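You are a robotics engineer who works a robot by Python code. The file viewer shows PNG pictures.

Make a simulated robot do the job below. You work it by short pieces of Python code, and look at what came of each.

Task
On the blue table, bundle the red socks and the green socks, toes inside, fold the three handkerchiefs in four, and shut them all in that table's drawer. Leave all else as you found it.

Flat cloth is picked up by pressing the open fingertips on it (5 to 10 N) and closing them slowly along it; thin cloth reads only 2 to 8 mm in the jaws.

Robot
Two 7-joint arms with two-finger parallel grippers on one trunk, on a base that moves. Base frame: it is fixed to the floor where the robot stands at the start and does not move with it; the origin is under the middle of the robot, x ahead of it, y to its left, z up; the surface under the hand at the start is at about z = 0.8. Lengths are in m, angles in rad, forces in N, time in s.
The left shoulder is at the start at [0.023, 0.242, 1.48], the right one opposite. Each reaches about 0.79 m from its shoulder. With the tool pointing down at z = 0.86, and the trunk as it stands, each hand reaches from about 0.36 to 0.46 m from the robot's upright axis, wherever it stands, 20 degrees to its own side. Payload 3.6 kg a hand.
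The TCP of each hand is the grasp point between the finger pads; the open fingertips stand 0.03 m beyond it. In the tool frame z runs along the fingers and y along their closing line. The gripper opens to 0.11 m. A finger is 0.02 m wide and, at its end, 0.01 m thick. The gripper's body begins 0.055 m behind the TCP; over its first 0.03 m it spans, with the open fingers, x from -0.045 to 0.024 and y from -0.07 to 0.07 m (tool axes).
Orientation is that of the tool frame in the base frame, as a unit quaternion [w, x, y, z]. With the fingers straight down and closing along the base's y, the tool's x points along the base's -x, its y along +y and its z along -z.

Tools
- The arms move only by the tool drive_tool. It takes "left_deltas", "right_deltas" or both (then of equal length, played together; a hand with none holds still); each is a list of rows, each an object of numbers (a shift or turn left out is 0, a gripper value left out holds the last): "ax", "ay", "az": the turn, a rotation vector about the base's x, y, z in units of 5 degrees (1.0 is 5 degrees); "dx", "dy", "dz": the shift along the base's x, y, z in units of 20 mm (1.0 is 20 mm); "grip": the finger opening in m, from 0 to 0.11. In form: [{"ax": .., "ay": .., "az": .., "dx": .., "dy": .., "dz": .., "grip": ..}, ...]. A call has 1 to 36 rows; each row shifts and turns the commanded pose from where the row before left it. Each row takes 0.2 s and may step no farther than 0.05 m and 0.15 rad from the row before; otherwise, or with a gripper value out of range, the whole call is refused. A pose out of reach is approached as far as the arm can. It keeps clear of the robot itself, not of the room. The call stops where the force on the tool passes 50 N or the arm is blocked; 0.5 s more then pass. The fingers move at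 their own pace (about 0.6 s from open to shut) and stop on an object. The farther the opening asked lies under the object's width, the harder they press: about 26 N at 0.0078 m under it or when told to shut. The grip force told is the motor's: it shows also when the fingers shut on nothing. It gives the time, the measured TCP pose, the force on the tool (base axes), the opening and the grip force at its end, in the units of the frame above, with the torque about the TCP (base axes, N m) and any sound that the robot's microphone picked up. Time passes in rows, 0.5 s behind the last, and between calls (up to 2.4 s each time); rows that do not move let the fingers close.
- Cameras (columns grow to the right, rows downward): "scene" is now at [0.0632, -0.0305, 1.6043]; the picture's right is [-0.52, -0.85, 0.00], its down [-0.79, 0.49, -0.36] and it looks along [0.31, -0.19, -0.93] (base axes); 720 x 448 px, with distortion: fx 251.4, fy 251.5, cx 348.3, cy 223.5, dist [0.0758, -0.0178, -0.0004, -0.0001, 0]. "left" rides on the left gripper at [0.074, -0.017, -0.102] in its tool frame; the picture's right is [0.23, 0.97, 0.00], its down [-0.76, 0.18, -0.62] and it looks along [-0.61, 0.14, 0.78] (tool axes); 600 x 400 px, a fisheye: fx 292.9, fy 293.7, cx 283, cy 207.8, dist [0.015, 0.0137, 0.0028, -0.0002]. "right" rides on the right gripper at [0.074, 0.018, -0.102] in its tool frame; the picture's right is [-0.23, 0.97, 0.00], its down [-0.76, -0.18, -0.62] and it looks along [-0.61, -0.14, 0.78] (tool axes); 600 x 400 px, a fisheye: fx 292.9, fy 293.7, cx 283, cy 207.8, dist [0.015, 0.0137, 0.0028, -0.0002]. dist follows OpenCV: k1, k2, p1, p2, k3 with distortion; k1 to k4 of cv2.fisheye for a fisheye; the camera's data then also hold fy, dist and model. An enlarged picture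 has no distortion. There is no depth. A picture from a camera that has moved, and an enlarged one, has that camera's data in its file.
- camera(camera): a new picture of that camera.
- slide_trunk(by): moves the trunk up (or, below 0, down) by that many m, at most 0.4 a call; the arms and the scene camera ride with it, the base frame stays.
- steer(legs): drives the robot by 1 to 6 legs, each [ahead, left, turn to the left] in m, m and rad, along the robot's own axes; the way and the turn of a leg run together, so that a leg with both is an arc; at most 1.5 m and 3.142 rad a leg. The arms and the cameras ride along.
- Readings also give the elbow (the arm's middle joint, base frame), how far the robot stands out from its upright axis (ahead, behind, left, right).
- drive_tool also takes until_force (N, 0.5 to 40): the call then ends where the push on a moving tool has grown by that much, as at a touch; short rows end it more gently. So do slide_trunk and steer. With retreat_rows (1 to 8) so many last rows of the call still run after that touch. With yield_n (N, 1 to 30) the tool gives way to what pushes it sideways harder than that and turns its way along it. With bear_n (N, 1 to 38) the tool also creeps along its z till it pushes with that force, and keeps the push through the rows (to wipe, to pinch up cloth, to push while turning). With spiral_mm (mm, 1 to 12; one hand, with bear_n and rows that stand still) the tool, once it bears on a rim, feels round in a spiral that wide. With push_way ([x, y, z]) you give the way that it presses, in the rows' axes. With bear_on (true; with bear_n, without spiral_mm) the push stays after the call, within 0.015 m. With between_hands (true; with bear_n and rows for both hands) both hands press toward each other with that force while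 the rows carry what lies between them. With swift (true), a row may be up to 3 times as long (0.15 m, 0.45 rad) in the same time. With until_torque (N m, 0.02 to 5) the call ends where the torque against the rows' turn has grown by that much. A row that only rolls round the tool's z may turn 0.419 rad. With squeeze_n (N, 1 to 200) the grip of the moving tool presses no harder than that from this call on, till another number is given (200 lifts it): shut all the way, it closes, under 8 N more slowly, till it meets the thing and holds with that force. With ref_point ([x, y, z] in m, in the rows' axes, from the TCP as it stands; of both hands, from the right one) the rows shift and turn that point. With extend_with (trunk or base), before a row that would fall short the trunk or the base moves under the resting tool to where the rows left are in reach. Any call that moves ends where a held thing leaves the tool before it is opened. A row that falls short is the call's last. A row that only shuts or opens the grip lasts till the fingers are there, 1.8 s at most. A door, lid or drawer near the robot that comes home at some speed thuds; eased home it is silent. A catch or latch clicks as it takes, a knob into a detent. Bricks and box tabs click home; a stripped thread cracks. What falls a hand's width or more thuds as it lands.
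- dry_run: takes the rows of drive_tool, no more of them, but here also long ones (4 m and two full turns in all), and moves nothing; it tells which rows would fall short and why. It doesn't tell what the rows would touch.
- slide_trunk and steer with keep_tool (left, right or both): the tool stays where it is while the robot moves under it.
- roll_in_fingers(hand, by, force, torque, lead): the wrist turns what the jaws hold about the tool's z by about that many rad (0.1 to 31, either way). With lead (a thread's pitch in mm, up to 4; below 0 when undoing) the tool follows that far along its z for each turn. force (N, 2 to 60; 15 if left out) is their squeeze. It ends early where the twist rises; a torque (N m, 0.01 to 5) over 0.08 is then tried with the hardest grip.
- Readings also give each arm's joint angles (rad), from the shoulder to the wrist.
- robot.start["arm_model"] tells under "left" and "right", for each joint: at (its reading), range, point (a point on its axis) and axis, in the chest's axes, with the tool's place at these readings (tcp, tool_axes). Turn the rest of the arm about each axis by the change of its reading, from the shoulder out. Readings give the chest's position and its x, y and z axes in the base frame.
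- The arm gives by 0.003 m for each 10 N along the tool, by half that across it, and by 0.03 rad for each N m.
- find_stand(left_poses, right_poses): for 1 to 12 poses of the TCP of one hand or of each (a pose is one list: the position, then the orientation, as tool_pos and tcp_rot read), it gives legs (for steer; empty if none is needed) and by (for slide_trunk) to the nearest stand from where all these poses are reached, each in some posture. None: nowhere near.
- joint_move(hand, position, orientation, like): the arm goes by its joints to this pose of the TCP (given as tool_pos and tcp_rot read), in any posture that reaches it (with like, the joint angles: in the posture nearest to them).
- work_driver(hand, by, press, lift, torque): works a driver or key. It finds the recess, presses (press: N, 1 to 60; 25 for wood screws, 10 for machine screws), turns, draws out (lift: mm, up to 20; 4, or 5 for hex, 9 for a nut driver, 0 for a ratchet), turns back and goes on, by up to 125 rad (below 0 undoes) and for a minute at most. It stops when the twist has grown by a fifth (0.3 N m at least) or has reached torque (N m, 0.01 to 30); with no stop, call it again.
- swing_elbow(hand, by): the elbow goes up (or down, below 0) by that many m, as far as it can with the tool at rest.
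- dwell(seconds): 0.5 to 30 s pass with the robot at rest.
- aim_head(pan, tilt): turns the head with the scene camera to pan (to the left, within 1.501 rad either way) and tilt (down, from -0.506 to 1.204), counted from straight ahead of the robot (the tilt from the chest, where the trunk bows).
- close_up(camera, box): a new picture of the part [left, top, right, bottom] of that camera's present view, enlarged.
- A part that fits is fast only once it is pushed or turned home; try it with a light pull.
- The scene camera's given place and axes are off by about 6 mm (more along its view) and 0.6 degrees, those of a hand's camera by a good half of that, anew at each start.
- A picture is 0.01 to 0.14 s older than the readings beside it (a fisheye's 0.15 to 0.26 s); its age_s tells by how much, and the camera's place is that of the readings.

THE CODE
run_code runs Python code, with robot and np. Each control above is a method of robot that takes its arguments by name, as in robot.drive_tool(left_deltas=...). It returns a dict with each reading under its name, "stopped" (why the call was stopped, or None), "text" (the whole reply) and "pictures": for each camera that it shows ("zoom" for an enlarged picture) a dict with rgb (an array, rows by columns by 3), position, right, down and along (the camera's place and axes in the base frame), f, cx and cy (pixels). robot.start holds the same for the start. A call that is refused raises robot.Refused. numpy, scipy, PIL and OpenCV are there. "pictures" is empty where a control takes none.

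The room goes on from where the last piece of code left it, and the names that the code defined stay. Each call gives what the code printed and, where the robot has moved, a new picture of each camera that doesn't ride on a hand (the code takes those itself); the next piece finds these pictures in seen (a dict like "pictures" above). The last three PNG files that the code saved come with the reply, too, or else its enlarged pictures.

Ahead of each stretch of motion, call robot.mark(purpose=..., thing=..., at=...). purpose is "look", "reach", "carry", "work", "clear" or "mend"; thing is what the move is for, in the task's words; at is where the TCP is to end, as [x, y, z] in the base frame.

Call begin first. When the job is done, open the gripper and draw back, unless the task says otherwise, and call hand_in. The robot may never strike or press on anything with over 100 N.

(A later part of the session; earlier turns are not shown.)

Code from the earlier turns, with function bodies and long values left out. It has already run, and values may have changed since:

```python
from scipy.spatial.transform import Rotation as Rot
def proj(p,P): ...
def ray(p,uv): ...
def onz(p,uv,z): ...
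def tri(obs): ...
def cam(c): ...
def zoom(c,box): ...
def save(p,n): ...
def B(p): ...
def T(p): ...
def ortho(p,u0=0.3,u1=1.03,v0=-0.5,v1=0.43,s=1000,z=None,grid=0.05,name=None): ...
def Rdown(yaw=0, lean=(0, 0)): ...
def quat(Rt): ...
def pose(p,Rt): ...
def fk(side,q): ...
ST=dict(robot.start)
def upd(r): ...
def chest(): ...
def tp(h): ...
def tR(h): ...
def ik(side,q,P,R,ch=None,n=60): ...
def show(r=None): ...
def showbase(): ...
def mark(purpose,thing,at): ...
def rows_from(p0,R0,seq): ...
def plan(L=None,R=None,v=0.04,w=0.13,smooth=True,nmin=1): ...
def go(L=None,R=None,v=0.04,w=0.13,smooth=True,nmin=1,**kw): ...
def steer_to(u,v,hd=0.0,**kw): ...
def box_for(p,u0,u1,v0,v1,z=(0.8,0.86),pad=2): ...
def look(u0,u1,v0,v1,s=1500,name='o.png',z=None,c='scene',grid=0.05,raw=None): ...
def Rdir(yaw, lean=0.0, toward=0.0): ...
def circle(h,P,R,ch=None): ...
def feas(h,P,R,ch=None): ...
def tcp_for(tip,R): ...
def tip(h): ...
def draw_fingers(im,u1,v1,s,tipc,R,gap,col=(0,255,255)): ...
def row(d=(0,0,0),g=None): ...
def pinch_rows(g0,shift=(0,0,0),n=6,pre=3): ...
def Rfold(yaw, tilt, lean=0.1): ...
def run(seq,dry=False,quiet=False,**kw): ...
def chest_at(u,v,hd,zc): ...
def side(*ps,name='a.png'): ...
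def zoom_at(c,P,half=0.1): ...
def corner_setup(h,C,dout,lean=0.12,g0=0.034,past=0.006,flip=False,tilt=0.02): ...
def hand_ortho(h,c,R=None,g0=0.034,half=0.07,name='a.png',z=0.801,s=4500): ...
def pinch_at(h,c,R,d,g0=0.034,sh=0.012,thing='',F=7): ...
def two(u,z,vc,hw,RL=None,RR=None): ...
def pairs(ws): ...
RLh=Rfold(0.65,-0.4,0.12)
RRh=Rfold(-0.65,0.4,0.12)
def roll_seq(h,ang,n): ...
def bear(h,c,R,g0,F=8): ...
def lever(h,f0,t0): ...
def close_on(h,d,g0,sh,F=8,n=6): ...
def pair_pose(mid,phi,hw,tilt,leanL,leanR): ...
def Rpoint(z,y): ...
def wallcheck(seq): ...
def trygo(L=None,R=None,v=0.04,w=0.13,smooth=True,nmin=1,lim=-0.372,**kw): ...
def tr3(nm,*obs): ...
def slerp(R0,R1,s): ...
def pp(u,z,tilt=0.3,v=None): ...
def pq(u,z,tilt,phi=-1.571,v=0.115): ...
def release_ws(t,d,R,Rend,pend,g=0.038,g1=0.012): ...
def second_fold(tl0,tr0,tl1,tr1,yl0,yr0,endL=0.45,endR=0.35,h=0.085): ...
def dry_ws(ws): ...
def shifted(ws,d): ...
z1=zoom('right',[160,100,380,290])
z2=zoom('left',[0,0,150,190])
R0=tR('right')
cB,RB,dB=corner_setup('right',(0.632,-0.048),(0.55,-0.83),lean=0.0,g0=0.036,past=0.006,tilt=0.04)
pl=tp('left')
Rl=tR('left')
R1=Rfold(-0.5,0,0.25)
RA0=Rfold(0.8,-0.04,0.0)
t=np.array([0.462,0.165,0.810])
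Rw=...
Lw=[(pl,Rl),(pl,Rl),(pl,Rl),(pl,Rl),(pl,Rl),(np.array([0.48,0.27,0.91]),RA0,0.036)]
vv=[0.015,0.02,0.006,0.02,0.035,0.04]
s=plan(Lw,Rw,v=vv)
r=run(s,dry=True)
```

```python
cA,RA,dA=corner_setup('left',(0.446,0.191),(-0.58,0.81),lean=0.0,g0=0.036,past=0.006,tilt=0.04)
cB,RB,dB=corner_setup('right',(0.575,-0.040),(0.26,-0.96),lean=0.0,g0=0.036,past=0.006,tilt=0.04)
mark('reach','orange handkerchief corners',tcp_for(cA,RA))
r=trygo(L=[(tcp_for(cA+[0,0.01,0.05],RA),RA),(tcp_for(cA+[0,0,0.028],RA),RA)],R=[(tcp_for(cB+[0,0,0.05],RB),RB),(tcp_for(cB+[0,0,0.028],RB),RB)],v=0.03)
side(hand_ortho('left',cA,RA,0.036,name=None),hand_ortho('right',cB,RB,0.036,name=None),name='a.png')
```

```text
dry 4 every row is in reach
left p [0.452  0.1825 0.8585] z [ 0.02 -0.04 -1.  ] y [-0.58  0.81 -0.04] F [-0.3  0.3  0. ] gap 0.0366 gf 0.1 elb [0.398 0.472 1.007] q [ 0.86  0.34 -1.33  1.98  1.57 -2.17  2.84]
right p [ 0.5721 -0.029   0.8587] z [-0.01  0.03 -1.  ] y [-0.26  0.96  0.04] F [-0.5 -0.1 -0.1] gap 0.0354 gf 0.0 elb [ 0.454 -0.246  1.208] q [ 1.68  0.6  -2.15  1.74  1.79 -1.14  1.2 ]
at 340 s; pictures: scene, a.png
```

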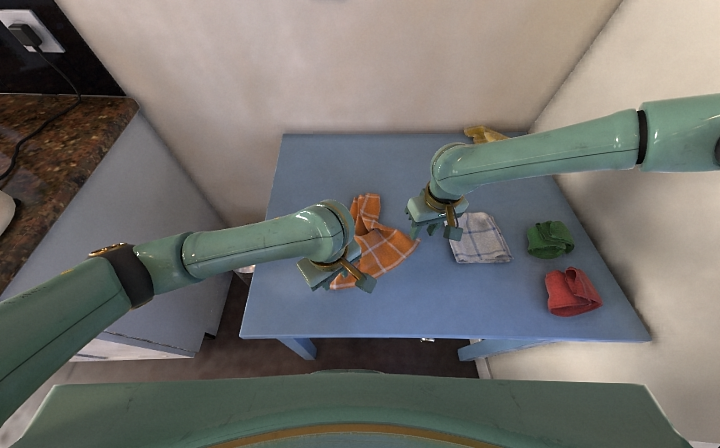

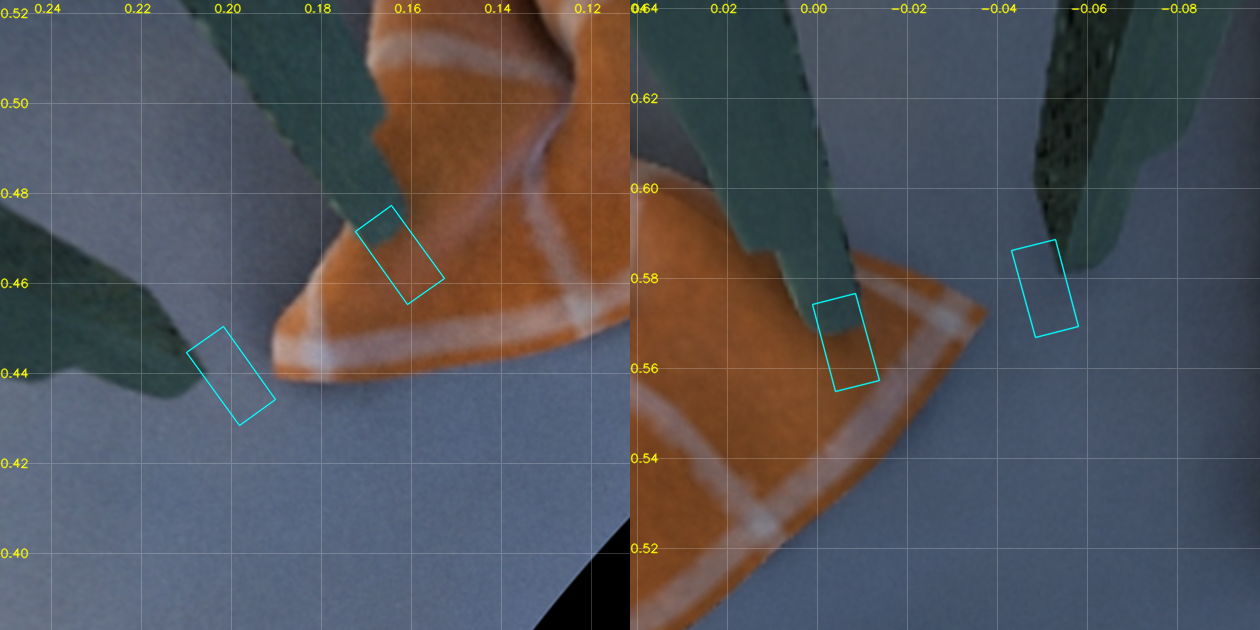

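```python
cA,RA,dA=corner_setup('left',(0.440,0.190),(-0.58,0.81),lean=0.0,g0=0.036,past=0.006,tilt=0.04)
cB,RB,dB=corner_setup('right',(0.573,-0.038),(0.26,-0.96),lean=0.0,g0=0.036,past=0.006,tilt=0.04)
mark('reach','orange handkerchief corners',tcp_for(cA,RA))
go(L=[(tcp_for(cA-RA[:,2]*0.007,RA),RA)],R=[(tcp_for(cB-RB[:,2]*0.007,RB),RB)],v=0.012,quiet=True)
mark('work','orange handkerchief corners',tcp_for(cA,RA))
def press_close(h,d,g0,sh=0.014,F=8):
    f0=T(ST[h+'_force']); t0=T(ST[h+'_ft_torque'])
    upd(robot.drive_tool(**{h+'_deltas':[{}]*6},bear_n=F)); lever(h,f0,t0)
    return close_on(h,d,g0,sh,F=F)
press_close('left',dA,0.036); press_close('right',dB,0.036)
side(zoom('left',[190,90,380,280]),zoom('right',[190,90,380,280]),name='a.png')
```

```text
tip [0.4476 0.1805 0.7993] f [ 0.2  0.7 -9.1] t [-0.313  0.093 -0.003] lever y 0.032 x 0.010 ytilt -0.036
left gap 0.0023 gf 5.5 tip [0.4549 0.1692 0.799 ] None
tip [ 0.5698 -0.0259  0.8007] f [ 1.9  0.  -8.3] t [0.176 0.082 0.013] lever y -0.021 x 0.003 ytilt 0.038
right gap 0.0025 gf 2.5 tip [ 0.5671 -0.0132  0.801 ] None
at 348 s; pictures: scene, a.png
```

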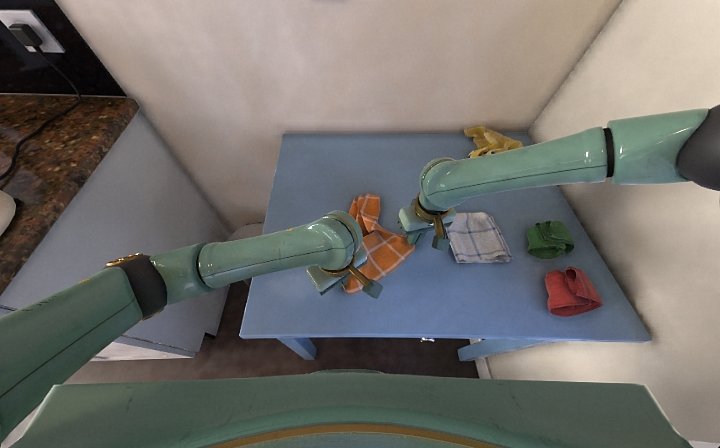

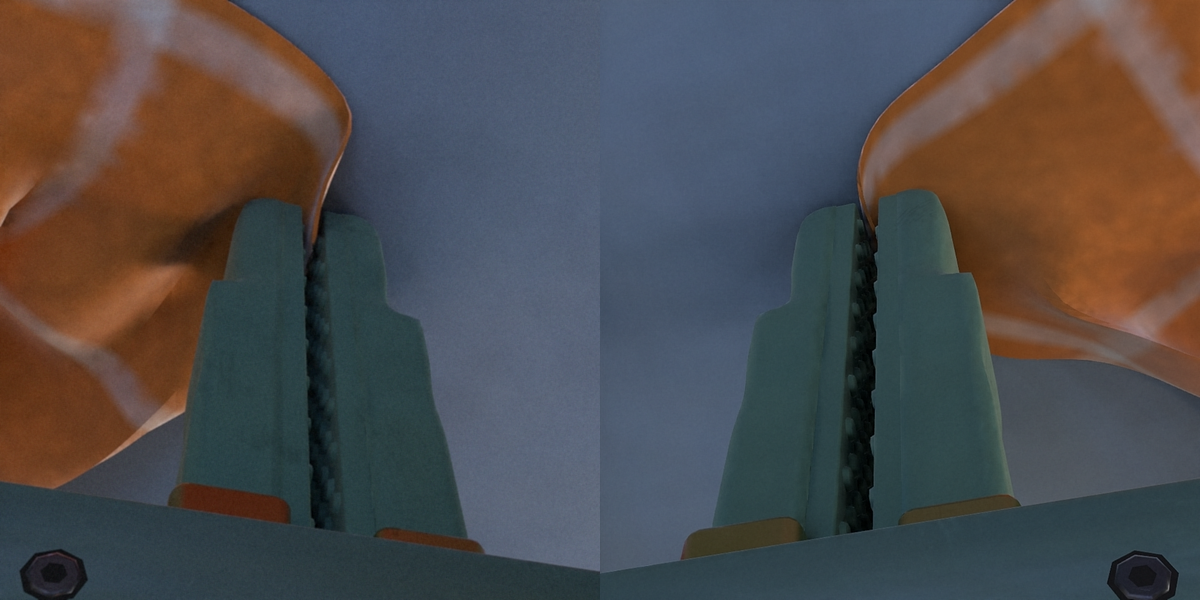

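```python
tl,tr=tip('left'),tip('right'); Rl,Rr=tR('left'),tR('right')
vc=0.222
ws=[]
tl1=np.array([0.49,vc+0.112,1.095]); tr1=np.array([0.49,vc-0.112,1.095])
for s_,zf in ((0.05,0.10),(0.3,0.38),(0.65,0.7),(1,1)):
    a=tl+(tl1-tl)*s_; b=tr+(tr1-tr)*s_; m=(a+b)/2; e=(a-b); e[2]=0; e/=np.linalg.norm(e); hw=0.107+0.005*s_
    m[2]=0.8+0.295*zf
    RL_=slerp(Rl,RLh,s_); RR_=slerp(Rr,RRh,s_)
    ws.append(((tcp_for(m+e*hw,RL_),RL_),(tcp_for(m-e*hw,RR_),RR_)))
L_,R_=pairs(ws) if not isinstance(pairs(ws),dict) else (None,None)
```

```text
at 348 s; pictures: none, as the robot has not moved
```

```python
mark('work','orange handkerchief',ws[-1][0][0])
r=trygo(**pairs(ws),v=[0.015,0.03,0.035,0.03])
print(tip('left'),tip('right'))
side(cam('left'),cam('right'),name='a.png'); save(zoom_at('scene',(0.49,vc,0.98),0.2),'b.png')
```

```text
dry 15 every row is in reach
left p [0.4808 0.3413 1.1201] z [ 0.32 -0.24 -0.92] y [-0.56  0.73 -0.39] F [ 0.6 -0.3  0.2] gap 0.0023 gf 5.6 elb [0.37  0.645 1.173] q [ 1.3   0.99 -0.83  2.51  2.2  -2.1   2.8 ]
right p [0.4792 0.1041 1.1196] z [ 0.32  0.24 -0.92] y [0.56 0.73 0.39] F [-0.6 -0.5  0.3] gap 0.0018 gf 1.6 elb [ 0.417 -0.213  1.393] q [ 2.34  0.5  -1.92  2.36  1.89 -1.18  2.86]
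[0.4906 0.3342 1.0926] [0.4889 0.1112 1.0921]
at 353 s; pictures: scene, a.png, b.png
```

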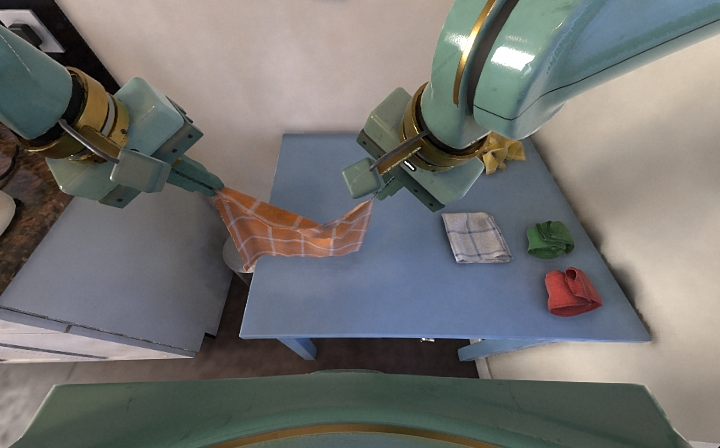

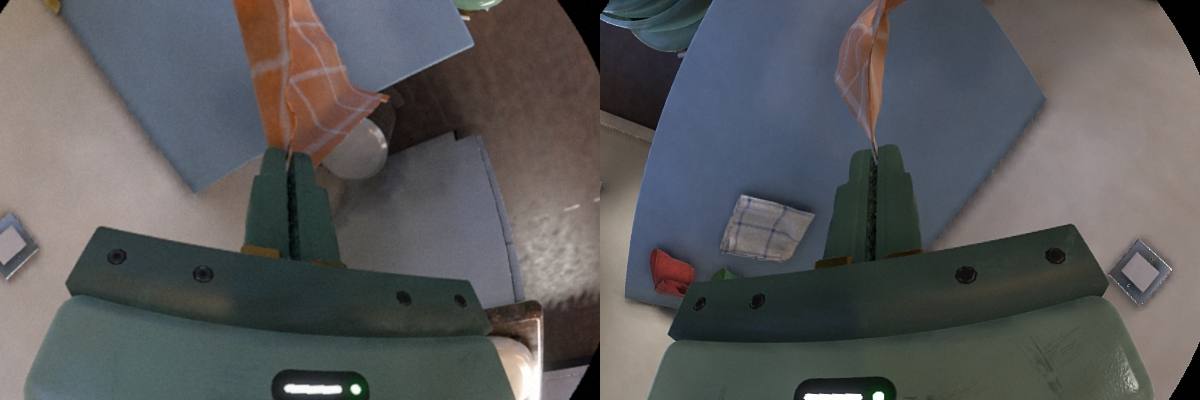

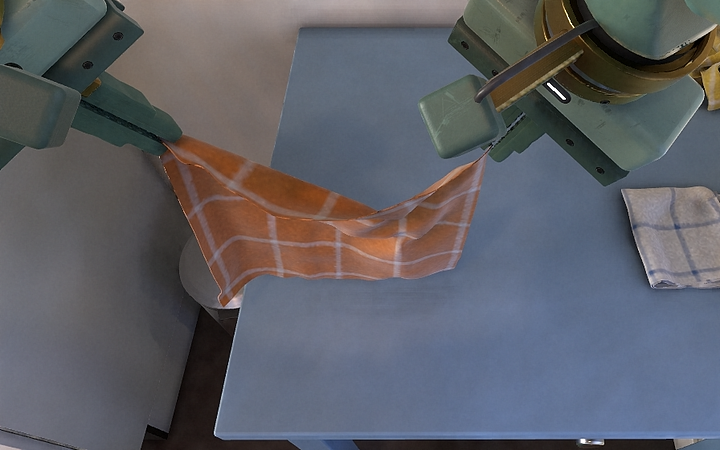

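```python
vc=0.218
w=two(0.49,1.095,vc,0.120)
mark('work','orange handkerchief',w[0][0])
r=go(L=[w[0]],R=[w[1]],v=0.005)
print(tip('left'),tip('right'))
side(cam('left'),cam('right'),name='a.png'); pz=zoom_at('scene',(0.49,vc,0.98),0.14); save(pz,'b.png')
```

```text
left p [0.4807 0.3453 1.1221] z [ 0.32 -0.24 -0.92] y [-0.56  0.73 -0.39] F [-0.2 -0.2 -0.2] gap 0.0023 gf 5.3 elb [0.367 0.646 1.172] q [ 1.29  1.   -0.8   2.51  2.22 -2.11  2.79]
right p [0.4803 0.0908 1.123 ] z [ 0.33  0.24 -0.91] y [0.55 0.73 0.39] F [-0.4  0.   0.5] gap 0.0018 gf 1.3 elb [ 0.41  -0.228  1.391] q [ 2.35  0.55 -1.93  2.38  1.9  -1.19  2.83]
[0.4905 0.3382 1.0946] [0.4902 0.0978 1.0956]
at 355 s; pictures: scene, a.png, b.png
```

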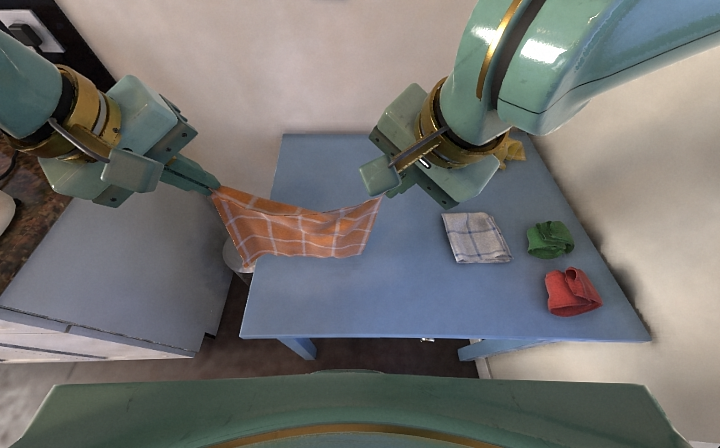

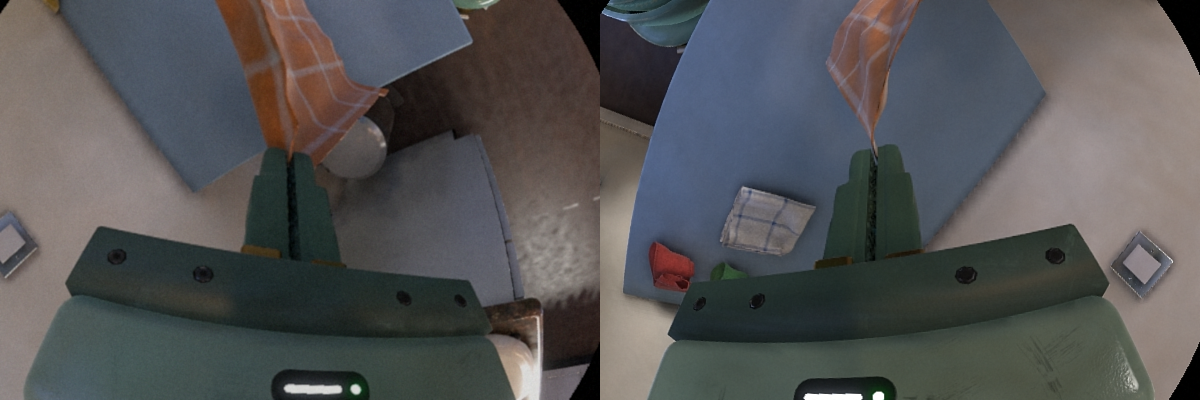

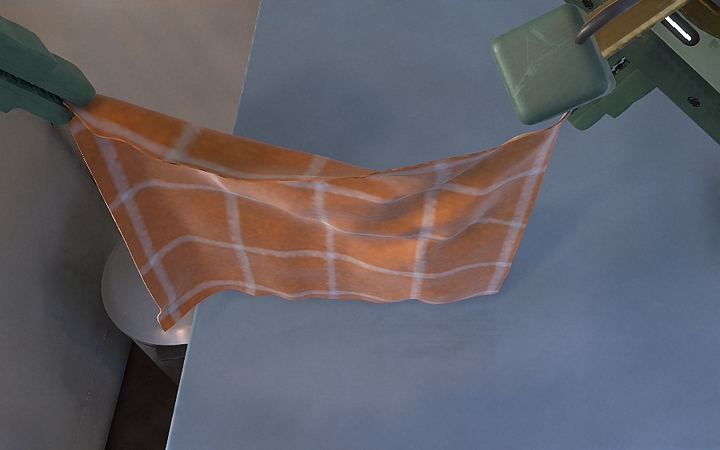

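```python
pL=cam('left'); pR=cam('right')
X1=tr3('BL',(pz,(165,331)),(pL,(387,93)))
X2=tr3('BR',(pz,(500,291)),(pR,(225,66)))
print(np.linalg.norm(X1-X2), np.linalg.norm(X1-tip('left')), np.linalg.norm(X2-tip('right')))
```

```text
BL [0.4791 0.3754 0.8474] [[1.4, -1.3], [1.0, 0.2]]
BR [0.5207 0.1196 0.826 ] [[2.3, 0.4], [1.0, -1.0]]
0.26006481254088504 0.25029017944185633 0.2721991371084772
at 355 s; pictures: none, as the robot has not moved
```

```python
zl=zoom('left',[210,0,410,200]); zr=zoom('right',[170,0,370,200]); side(zl,zr,name='a.png')
z3=zoom_at('scene',tip('left')+[0,-0.02,-0.03],0.05); save(z3,'b.png')
for k in range(5): print(proj(pz,B(tip('left')+(X1-tip('left'))*k/4)).round(0), proj(pz,B(tip('right')+(X2-tip('right'))*k/4)).round(0))
```

```text
[ 75. 103.] [577. 101.]
[106. 181.] [550. 170.]
[131. 242.] [530. 221.]
[150. 290.] [515. 260.]
[166. 330.] [502. 291.]
at 355 s; pictures: a.png, b.png
```

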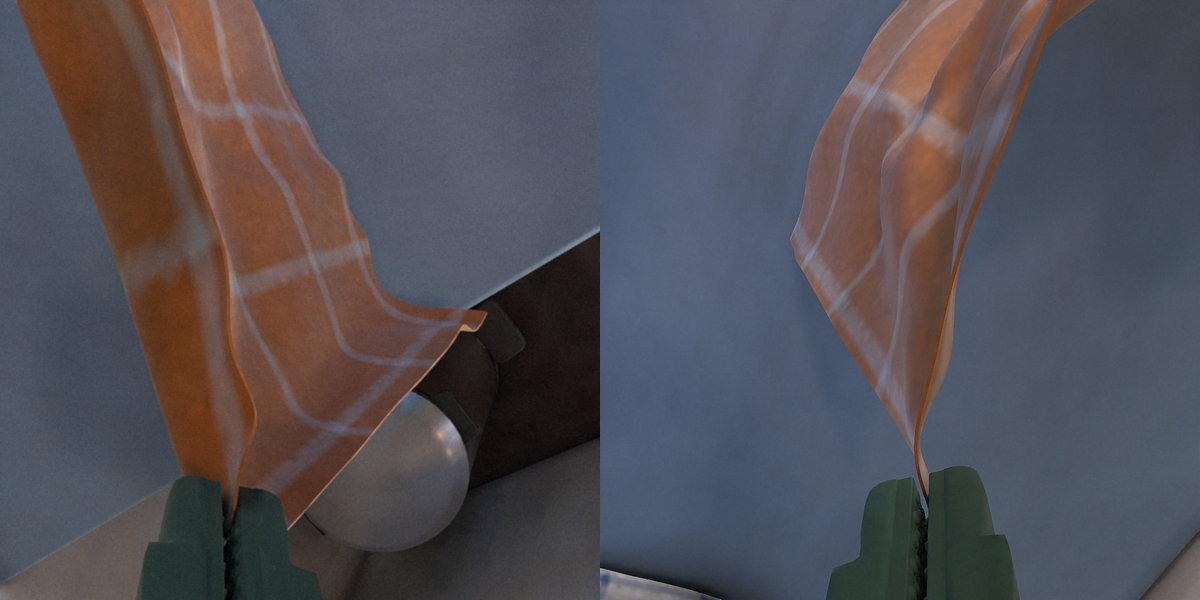

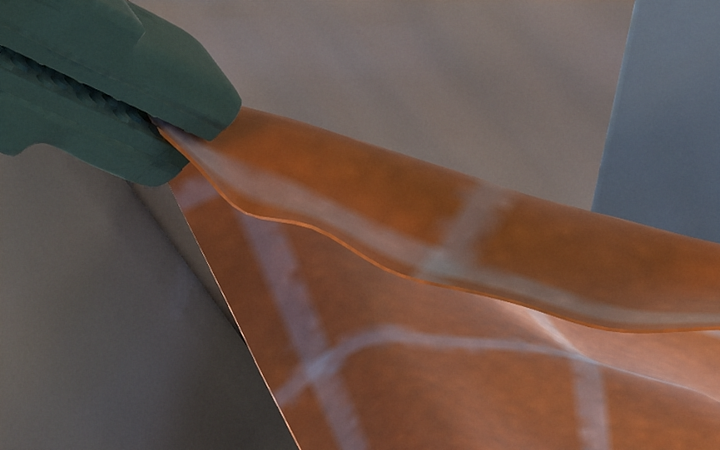

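```python
def two2(u,z,vc,hw,dl=(0,0,0),RL=None,RR=None):
    a,b=two(u,z,vc,hw,RL,RR); return (a[0]+np.array(dl),a[1]),b
vc=0.216
w=two2(0.485,1.108,vc,0.1245,(0,0,-0.02))
mark('work','orange handkerchief',w[0][0])
r=go(L=[w[0]],R=[w[1]],v=0.005)
print(tip('left'),tip('right'))
side(cam('left'),cam('right'),name='a.png'); pz=zoom_at('scene',(0.49,vc,0.98),0.14); save(pz,'b.png')
```

```text
['left hand out of reach, approached as far as the arm can: row 1 (row 1: joint 4 at its end (1 is at the shoulder); short by 0.003 m and 0.0 rad)']
END ERROR 0.010
left p [0.4803 0.3451 1.122 ] z [ 0.33 -0.24 -0.91] y [-0.56  0.73 -0.39] F [-0.  -0.4  0. ] gap 0.0023 gf 5.3 elb [0.367 0.646 1.172] q [ 1.29  1.   -0.8   2.51  2.21 -2.11  2.8 ]
right p [0.4784 0.0881 1.1266] z [ 0.33  0.24 -0.91] y [0.55 0.73 0.39] F [-0.5 -0.3  0.3] gap 0.0018 gf 1.5 elb [ 0.406 -0.231  1.392] q [ 2.37  0.56 -1.93  2.39  1.91 -1.19  2.83]
[0.4902 0.338  1.0946] [0.4884 0.0952 1.0992]
at 356 s; pictures: scene, a.png, b.png
```

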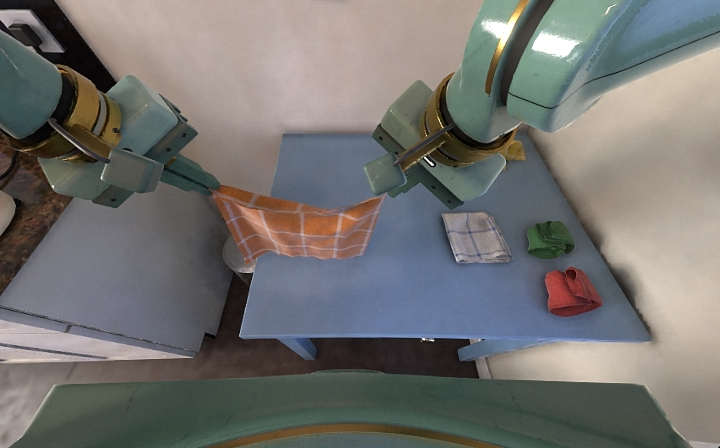

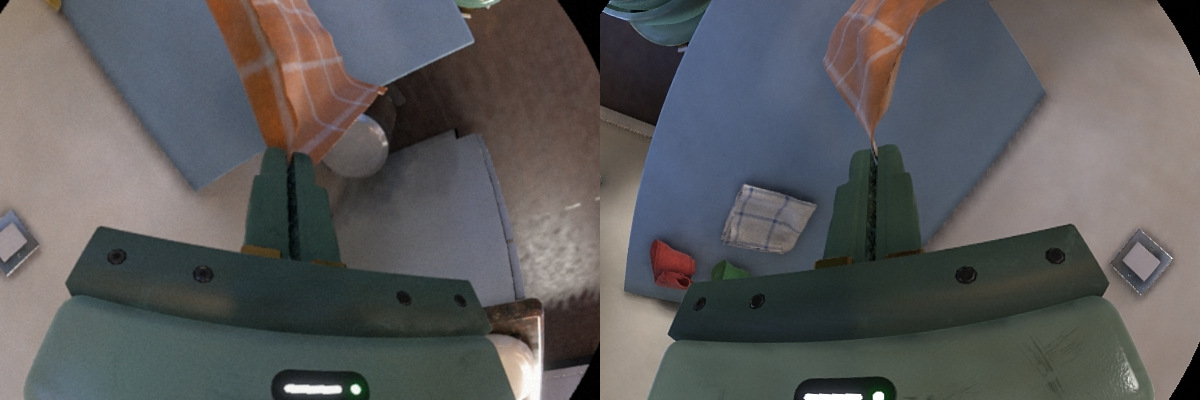

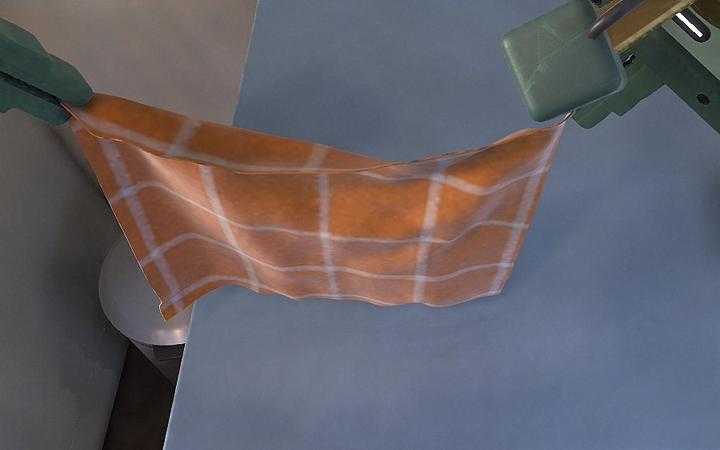

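```python
vc=0.214; hw=0.1245
ws=[two2(0.495,1.09,vc,hw,(0,0,-0.018)),two2(0.52,1.055,vc,hw,(0,0,-0.02)),two2(0.575,1.005,vc,hw,(-0.004,0,-0.02)),two2(0.635,0.958,vc,hw,(-0.008,0,-0.018)),two2(0.69,0.92,vc,hw,(-0.01,0,-0.017))]
mark('work','orange handkerchief',ws[-1][0][0])
r=trygo(**pairs(ws),v=[0.012,0.02,0.025,0.025,0.02])
print(tip('left'),tip('right'))
side(cam('left'),cam('right'),name='a.png'); zz=look(0.42,0.80,0.02,0.42,s=2200,name='b.png',z=0.801)
```

```text
dry 16 every row is in reach
left p [0.6709 0.3454 0.9303] z [ 0.33 -0.23 -0.92] y [-0.56  0.74 -0.38] F [-0.4 -0.1  0.1] gap 0.0023 gf 5.5 elb [0.381 0.555 1.037] q [ 0.84  0.6  -0.73  1.71  1.41 -1.76  1.93]
right p [0.6799 0.0821 0.9469] z [ 0.33  0.24 -0.91] y [0.56 0.73 0.39] F [-0.5 -0.4  0.1] gap 0.0018 gf 1.2 elb [ 0.48  -0.189  1.24 ] q [ 1.78  0.41 -2.05  1.59  1.62 -0.91  2.22]
[0.6807 0.3385 0.9028] [0.6897 0.0894 0.9195]
at 360 s; pictures: scene, a.png, b.png
```

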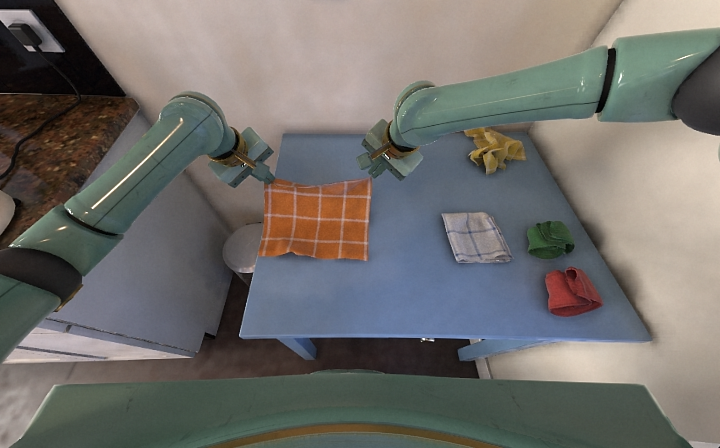

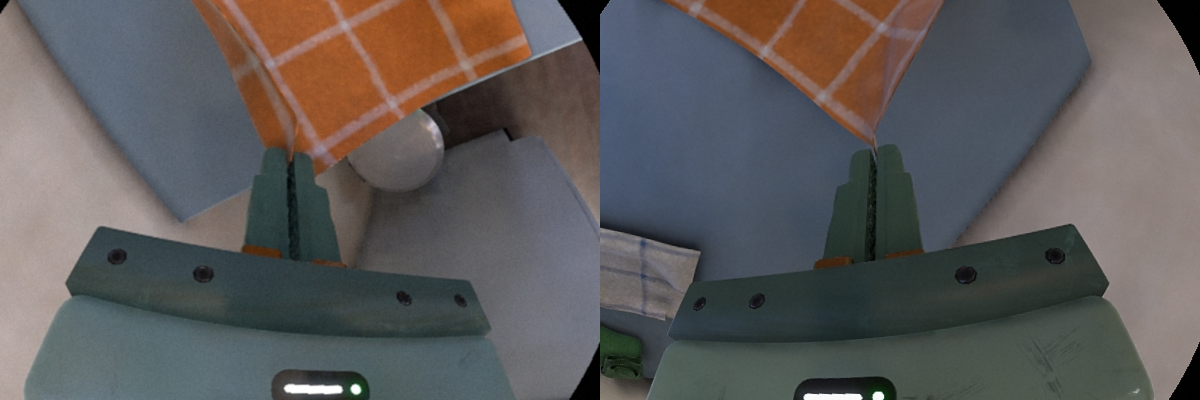

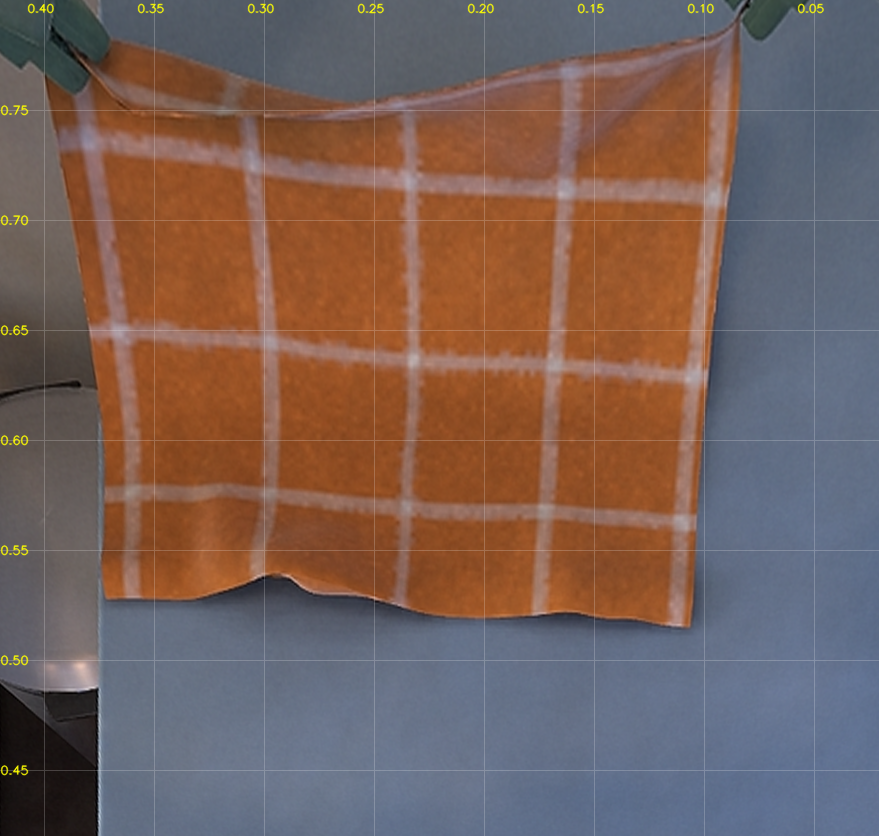

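```python
RLu=Rot.from_rotvec([0,0.2,0]).as_matrix()@RLh; RRu=Rot.from_rotvec([0,0.2,0]).as_matrix()@RRh
print(RLu[:,2],RRu[:,2])
vc=0.205; hw=0.1245
ws=[two2(0.635,0.97,0.212,hw,(-0.008,0,-0.02)),two2(0.56,1.045,0.208,hw,(0,0,-0.024),slerp(RLh,RLu,0.5),slerp(RRh,RRu,0.5)),two2(0.50,1.10,vc,hw,(0,0,-0.027),RLu,RRu),two2(0.472,1.115,vc,hw,(0,0,-0.028),RLu,RRu)]
mark('mend','orange handkerchief',ws[-1][0][0])
r=trygo(**pairs(ws),v=[0.025,0.035,0.03,0.015])
if r:
    print(tip('left'),tip('right'))
    side(cam('left'),cam('right'),name='a.png'); pz=zoom_at('scene',(0.48,vc,0.96),0.14); save(pz,'b.png')
```

```text
[ 0.141  -0.2353 -0.9616] [ 0.141   0.2353 -0.9616]
dry 12 every row is in reach
left p [0.4667 0.3369 1.1158] z [ 0.14 -0.24 -0.96] y [-0.63  0.73 -0.27] F [ 0.1 -0.  -0.2] gap 0.0023 gf 5.2 elb [0.377 0.642 1.188] q [ 1.4   0.98 -0.94  2.43  2.37 -2.08  2.82]
right p [0.4683 0.0735 1.1444] z [ 0.14  0.23 -0.96] y [0.63 0.73 0.27] F [-0.1 -0.5  0.7] gap 0.0018 gf 1.0 elb [ 0.394 -0.248  1.392] q [ 2.39  0.63 -1.91  2.3   2.27 -1.24  2.6 ]
[0.4709 0.3297 1.087 ] [0.4726 0.0804 1.1155]
at 365 s; pictures: scene, a.png, b.png
```

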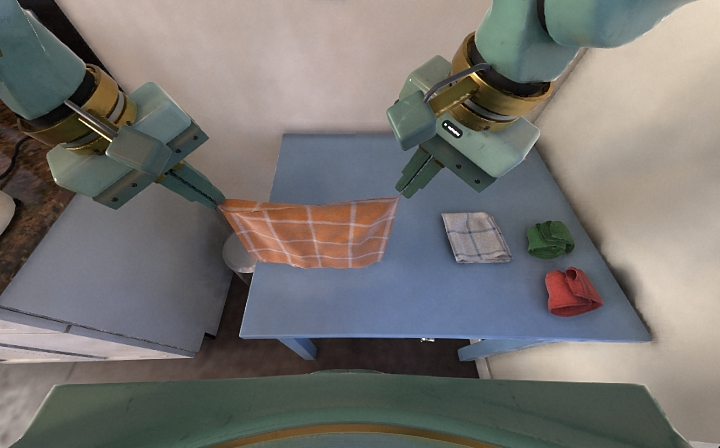

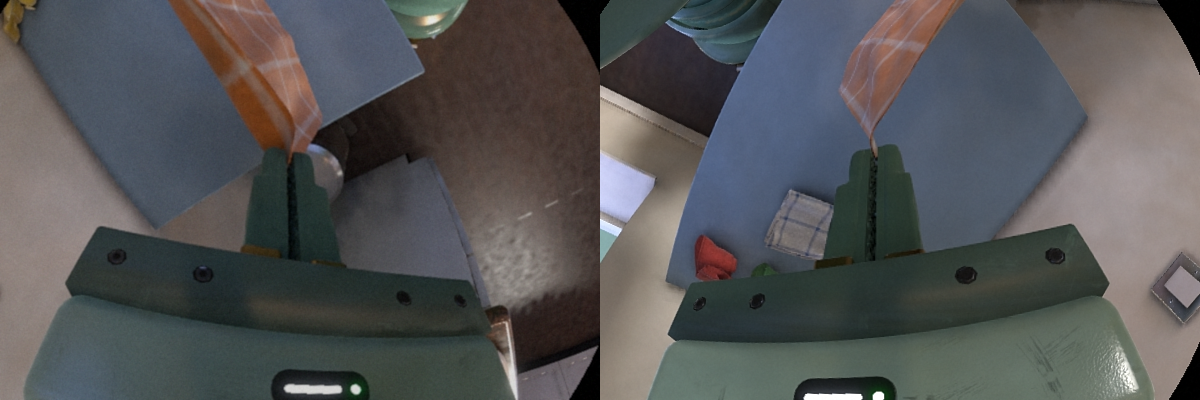

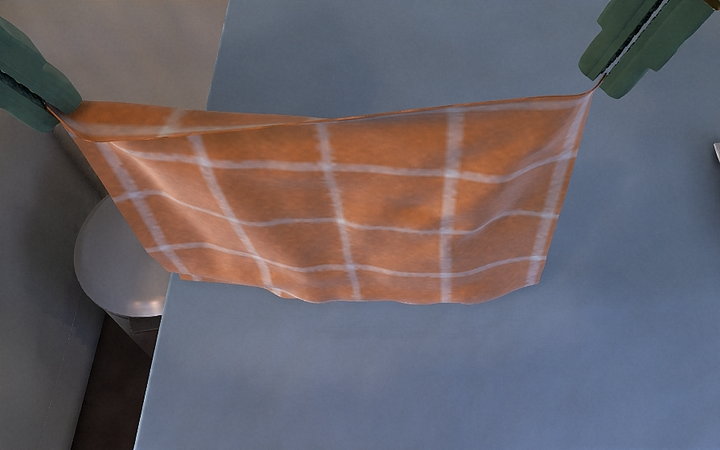

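```python
zl=zoom('left',[210,0,410,200]); zr=zoom('right',[170,0,370,200]); side(zl,zr,name='a.png')
pR=cam('right'); pL=cam('left')
X2=tr3('BR',(pz,(539,284)),(pR,(240,93)))
z3=zoom_at('scene',tip('right')+[0,0.02,-0.02],0.04); save(z3,'b.png')
```

```text
BR [0.4798 0.0819 0.8739] [[1.8, 0.4], [0.7, -0.7]]
at 365 s; pictures: a.png, b.png
```

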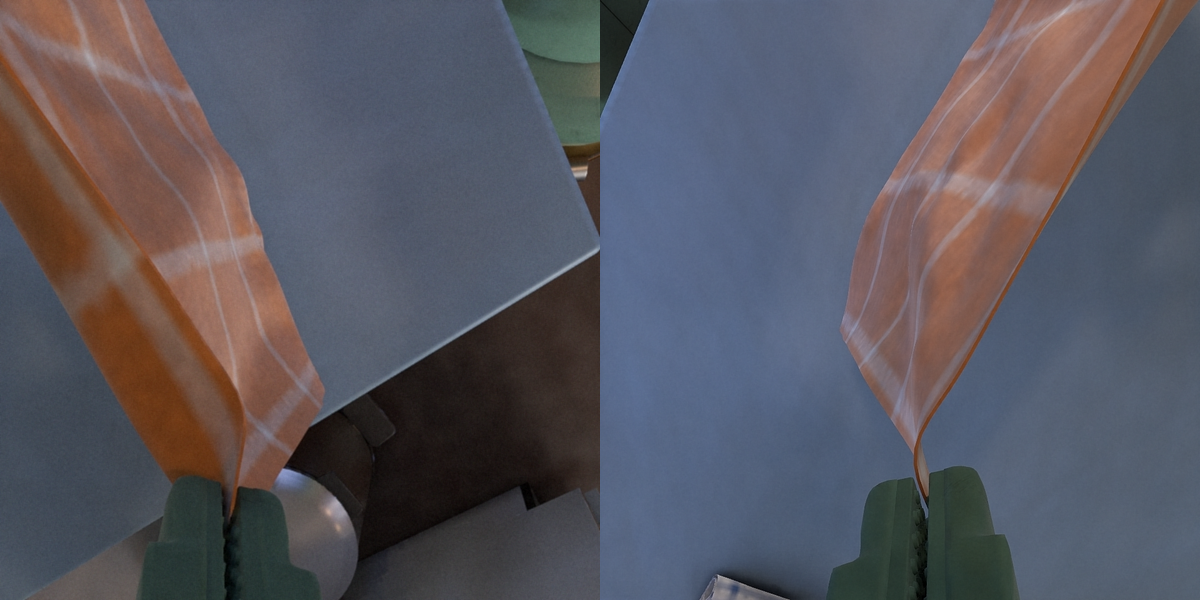

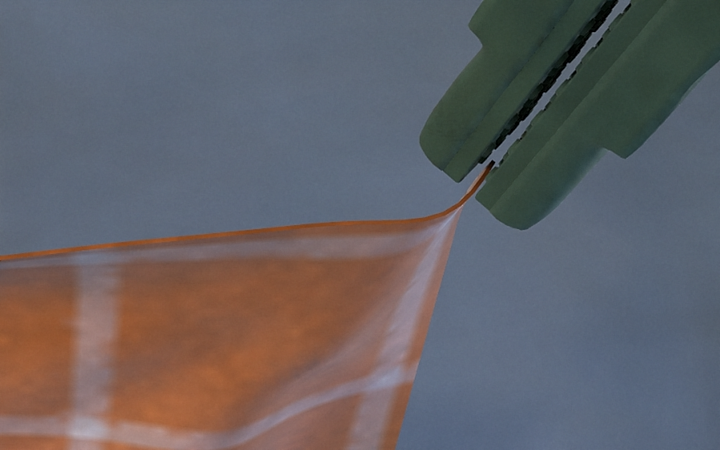

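```python
vc=0.212; hw=0.124
def W2(u,z,s_,dz=-0.025,du=0): return two2(u,z,vc,hw,(du,0,dz),slerp(RLu,RLh,s_),slerp(RRu,RRh,s_))
ws=[W2(0.468,1.066,0),W2(0.51,1.052,0.2),W2(0.555,1.038,0.4),W2(0.59,1.012,0.6,-0.024,-0.003),W2(0.64,0.968,0.8,-0.022,-0.008),W2(0.695,0.925,1.0,-0.02,-0.012)]
mark('work','orange handkerchief',ws[-1][0][0])
r=trygo(**pairs(ws),v=[0.02,0.018,0.018,0.02,0.025,0.02])
if r:
    print(tip('left'),tip('right'))
    side(cam('left'),cam('right'),name='a.png'); zz=look(0.42,0.80,0.02,0.42,s=2200,name='b.png',z=0.801)
```

```text
dry 19 every row is in reach
left p [0.6737 0.3432 0.9328] z [ 0.33 -0.23 -0.92] y [-0.56  0.74 -0.38] F [-0.3 -0.   0.1] gap 0.0023 gf 5.4 elb [0.388 0.563 1.053] q [ 0.91  0.64 -0.83  1.7   1.44 -1.69  1.93]
right p [0.6848 0.0819 0.9521] z [ 0.33  0.23 -0.92] y [0.56 0.74 0.38] F [-0.4 -0.3  0.3] gap 0.0018 gf 1.5 elb [ 0.48  -0.187  1.243] q [ 1.79  0.4  -2.04  1.57  1.65 -0.93  2.19]
[0.6835 0.3362 0.9053] [0.6946 0.0888 0.9246]
at 369 s; pictures: scene, a.png, b.png
```

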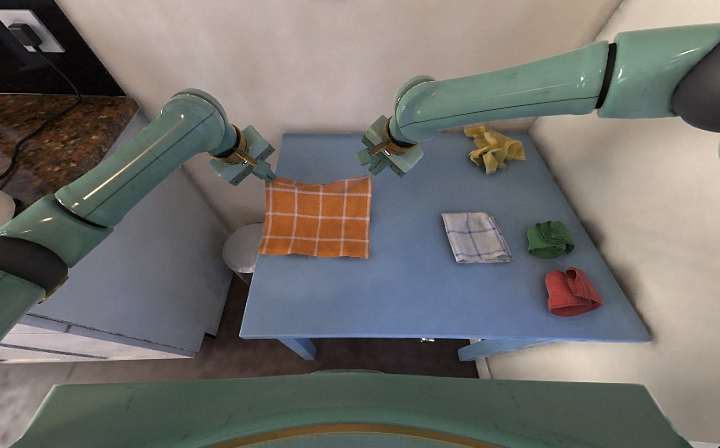

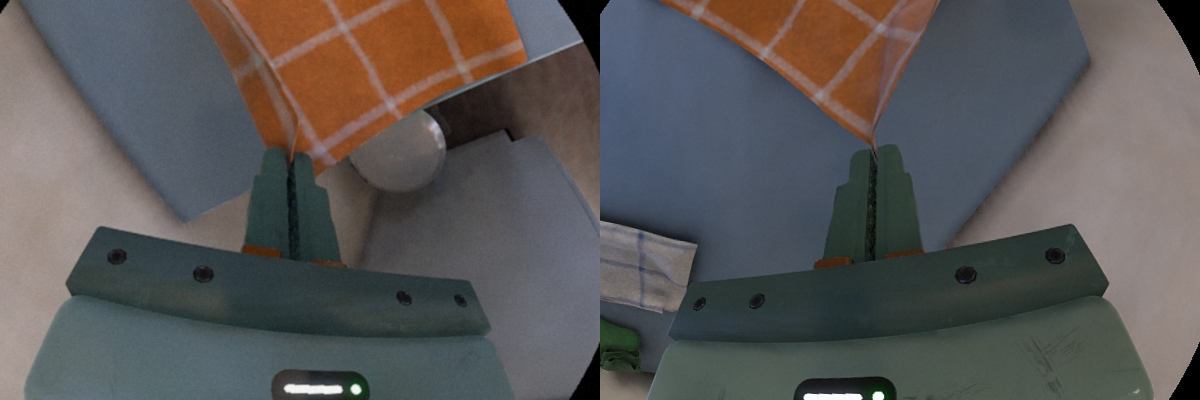

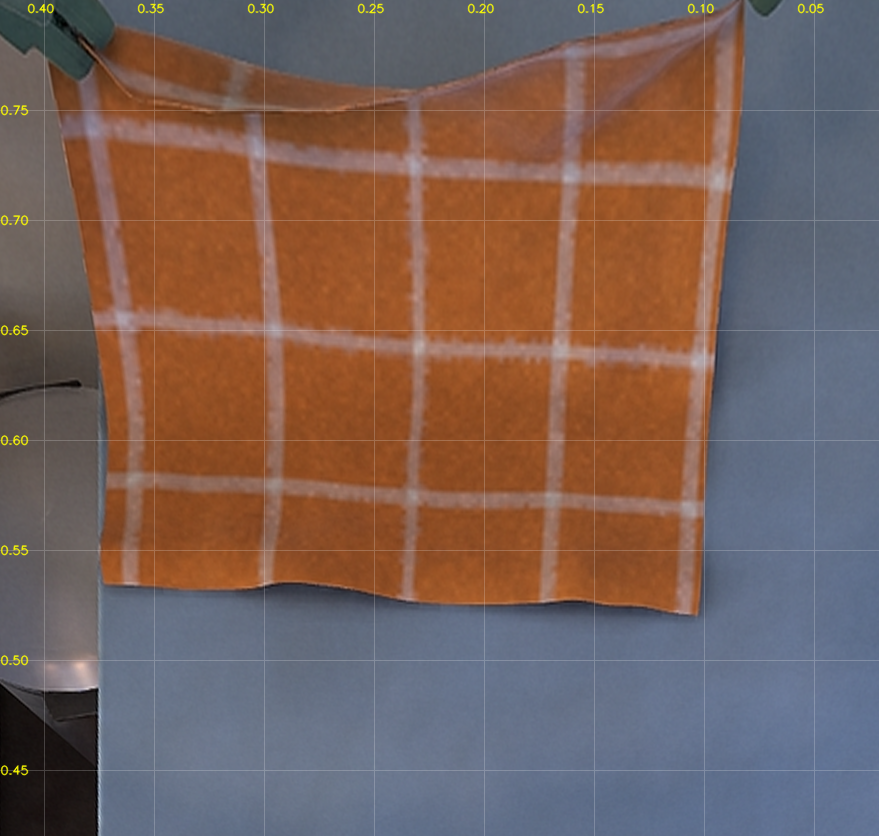

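```python
vc=0.204; hw=0.1235
RLv=Rot.from_rotvec([0,0.33,0]).as_matrix()@RLh; RRv=Rot.from_rotvec([0,0.33,0]).as_matrix()@RRh
def W3(u,z,s_,dz=-0.03,du=0,v=None): return two2(u,z,vc if v is None else v,hw,(du,0,dz),slerp(RLh,RLv,s_),slerp(RRh,RRv,s_))
ws=[W3(0.69,1.0,0.2,-0.024,-0.005,0.209),W3(0.675,1.07,0.4),W3(0.655,1.095,0.6),W3(0.635,1.06,0.8),W3(0.59,1.025,1),W3(0.53,0.975,1,-0.028,0.006),W3(0.47,0.925,1,-0.024,0.014)]
print(RLv[:,2]); dry_ws(ws)
```

```text
[ 0.0152 -0.2353 -0.9718]
every row is in reach
wall -0.2588962484645307
at 369 s; pictures: scene
```

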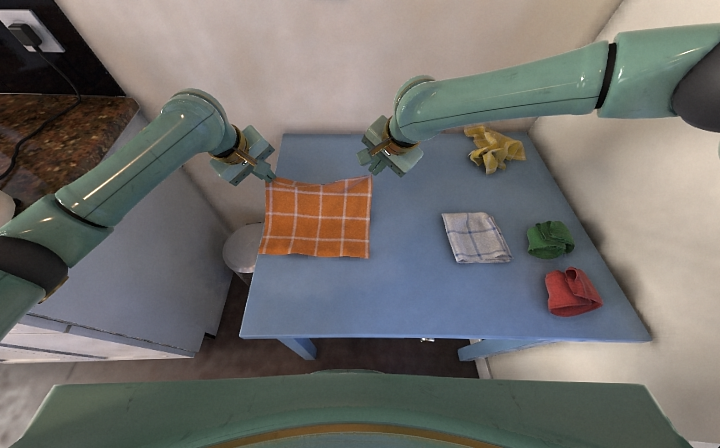

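```python
mark('mend','orange handkerchief',ws[-1][0][0])
r=trygo(**pairs(ws),v=[0.03,0.028,0.015,0.02,0.025,0.025,0.02])
if r:
    print(tip('left'),tip('right'))
    side(cam('left'),cam('right'),name='a.png'); zz=look(0.40,0.78,0.02,0.42,s=2200,name='b.png',z=0.801)
```

```text
dry 22 every row is in reach
left p [0.4833 0.3342 0.9306] z [ 0.01 -0.23 -0.97] y [-0.66  0.73 -0.19] F [ 0.2 -0.1  0.1] gap 0.0023 gf 5.7 elb [0.336 0.627 1.075] q [ 0.82  0.91 -0.98  2.24  1.77 -1.86  2.45]
right p [0.4701 0.0733 0.9546] z [ 0.02  0.23 -0.97] y [0.65 0.73 0.19] F [-0.6 -0.4  0.1] gap 0.0018 gf 1.7 elb [ 0.459 -0.227  1.275] q [ 1.92  0.54 -2.14  2.23  1.68 -1.    2.67]
[0.4838 0.3271 0.9014] [0.4705 0.0803 0.9254]
at 374 s; pictures: scene, a.png, b.png
```

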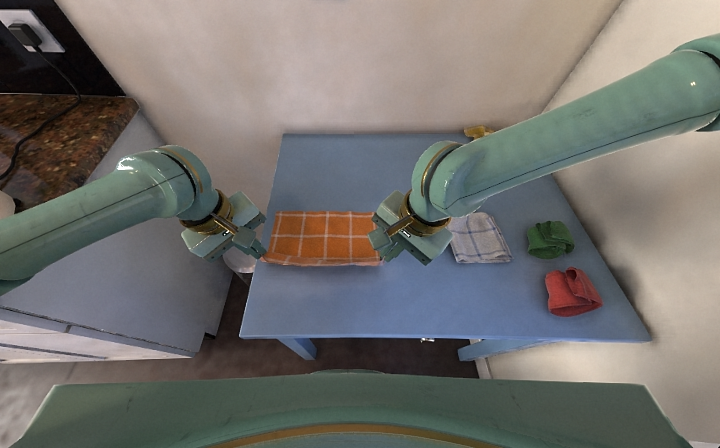

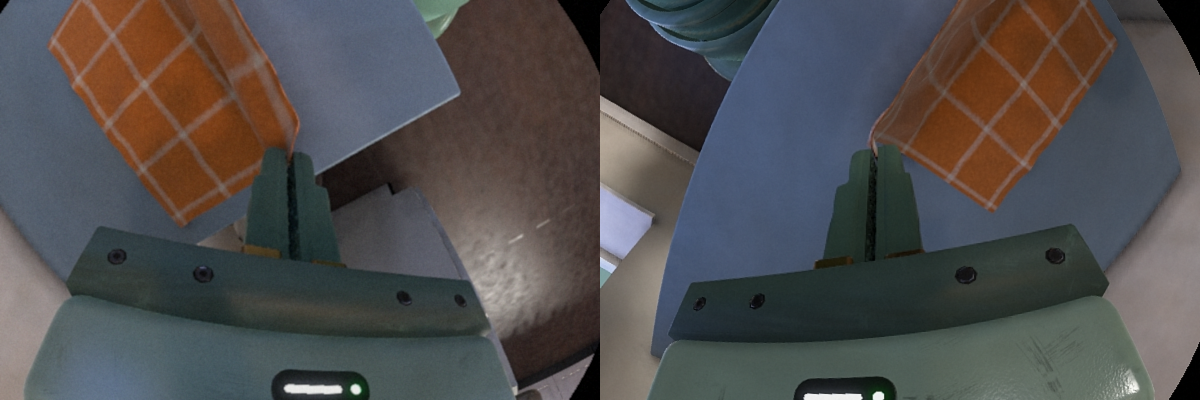

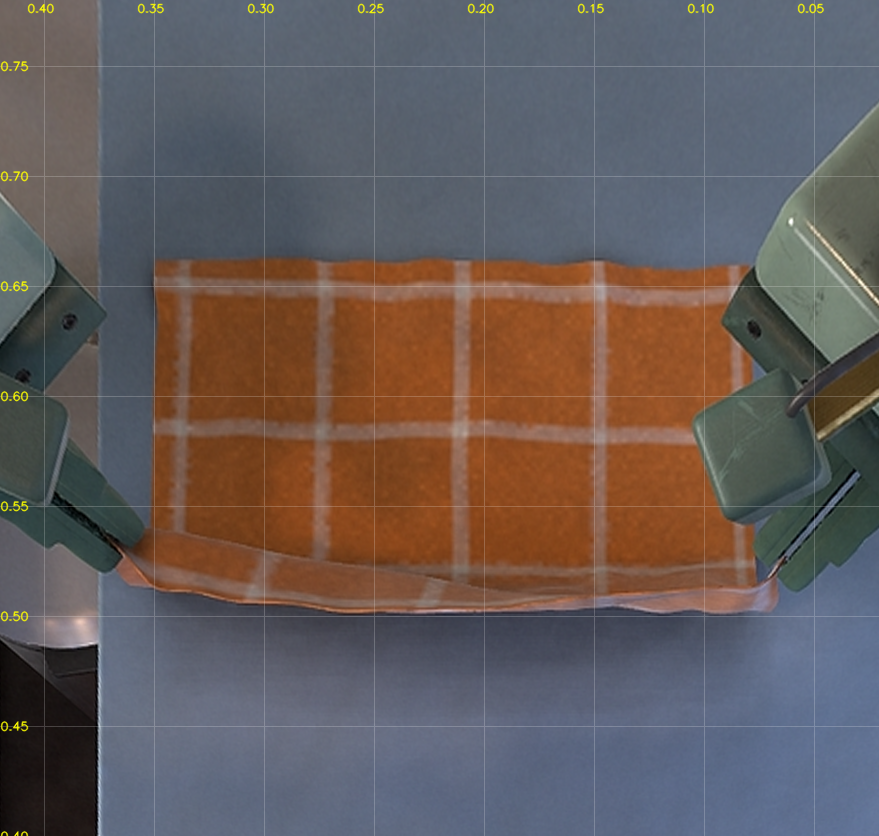

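```python
side(hand_ortho('left',(0.66,0.34),name=None,half=0.05,s=6000),hand_ortho('right',(0.66,0.08),name=None,half=0.05,s=6000),name='a.png')
def Rz_(yaw,zdir):
    z=np.array(zdir,float); z/=np.linalg.norm(z); R=Rdown(yaw); ax=np.cross(R[:,2],z); s=np.linalg.norm(ax)
    return (Rot.from_rotvec(ax/s*np.arcsin(s)).as_matrix() if s>1e-6 else np.eye(3))@R
RLe=Rz_(1.45,(-0.33,-0.2,-0.92)); RRe=Rz_(-1.35,(-0.25,0.25,-0.93))
tl,tr=tip('left'),tip('right'); Rl,Rr=tR('left'),tR('right')
pts=[((0.525,0.326,0.885),(0.523,0.080,0.905),0.2),((0.575,0.326,0.860),(0.585,0.080,0.872),0.55),((0.612,0.326,0.830),(0.632,0.080,0.834),0.85),((0.628,0.326,0.812),(0.652,0.080,0.810),1.0)]
ws=[]
for a,b,s_ in pts:
    RL_=slerp(Rl,RLe,s_); RR_=slerp(Rr,RRe,s_); ws.append(((tcp_for(a,RL_),RL_),(tcp_for(b,RR_),RR_)))
dry_ws(ws)
```

```text
every row is in reach
wall -0.2441271873648139
at 374 s; pictures: scene, a.png
```

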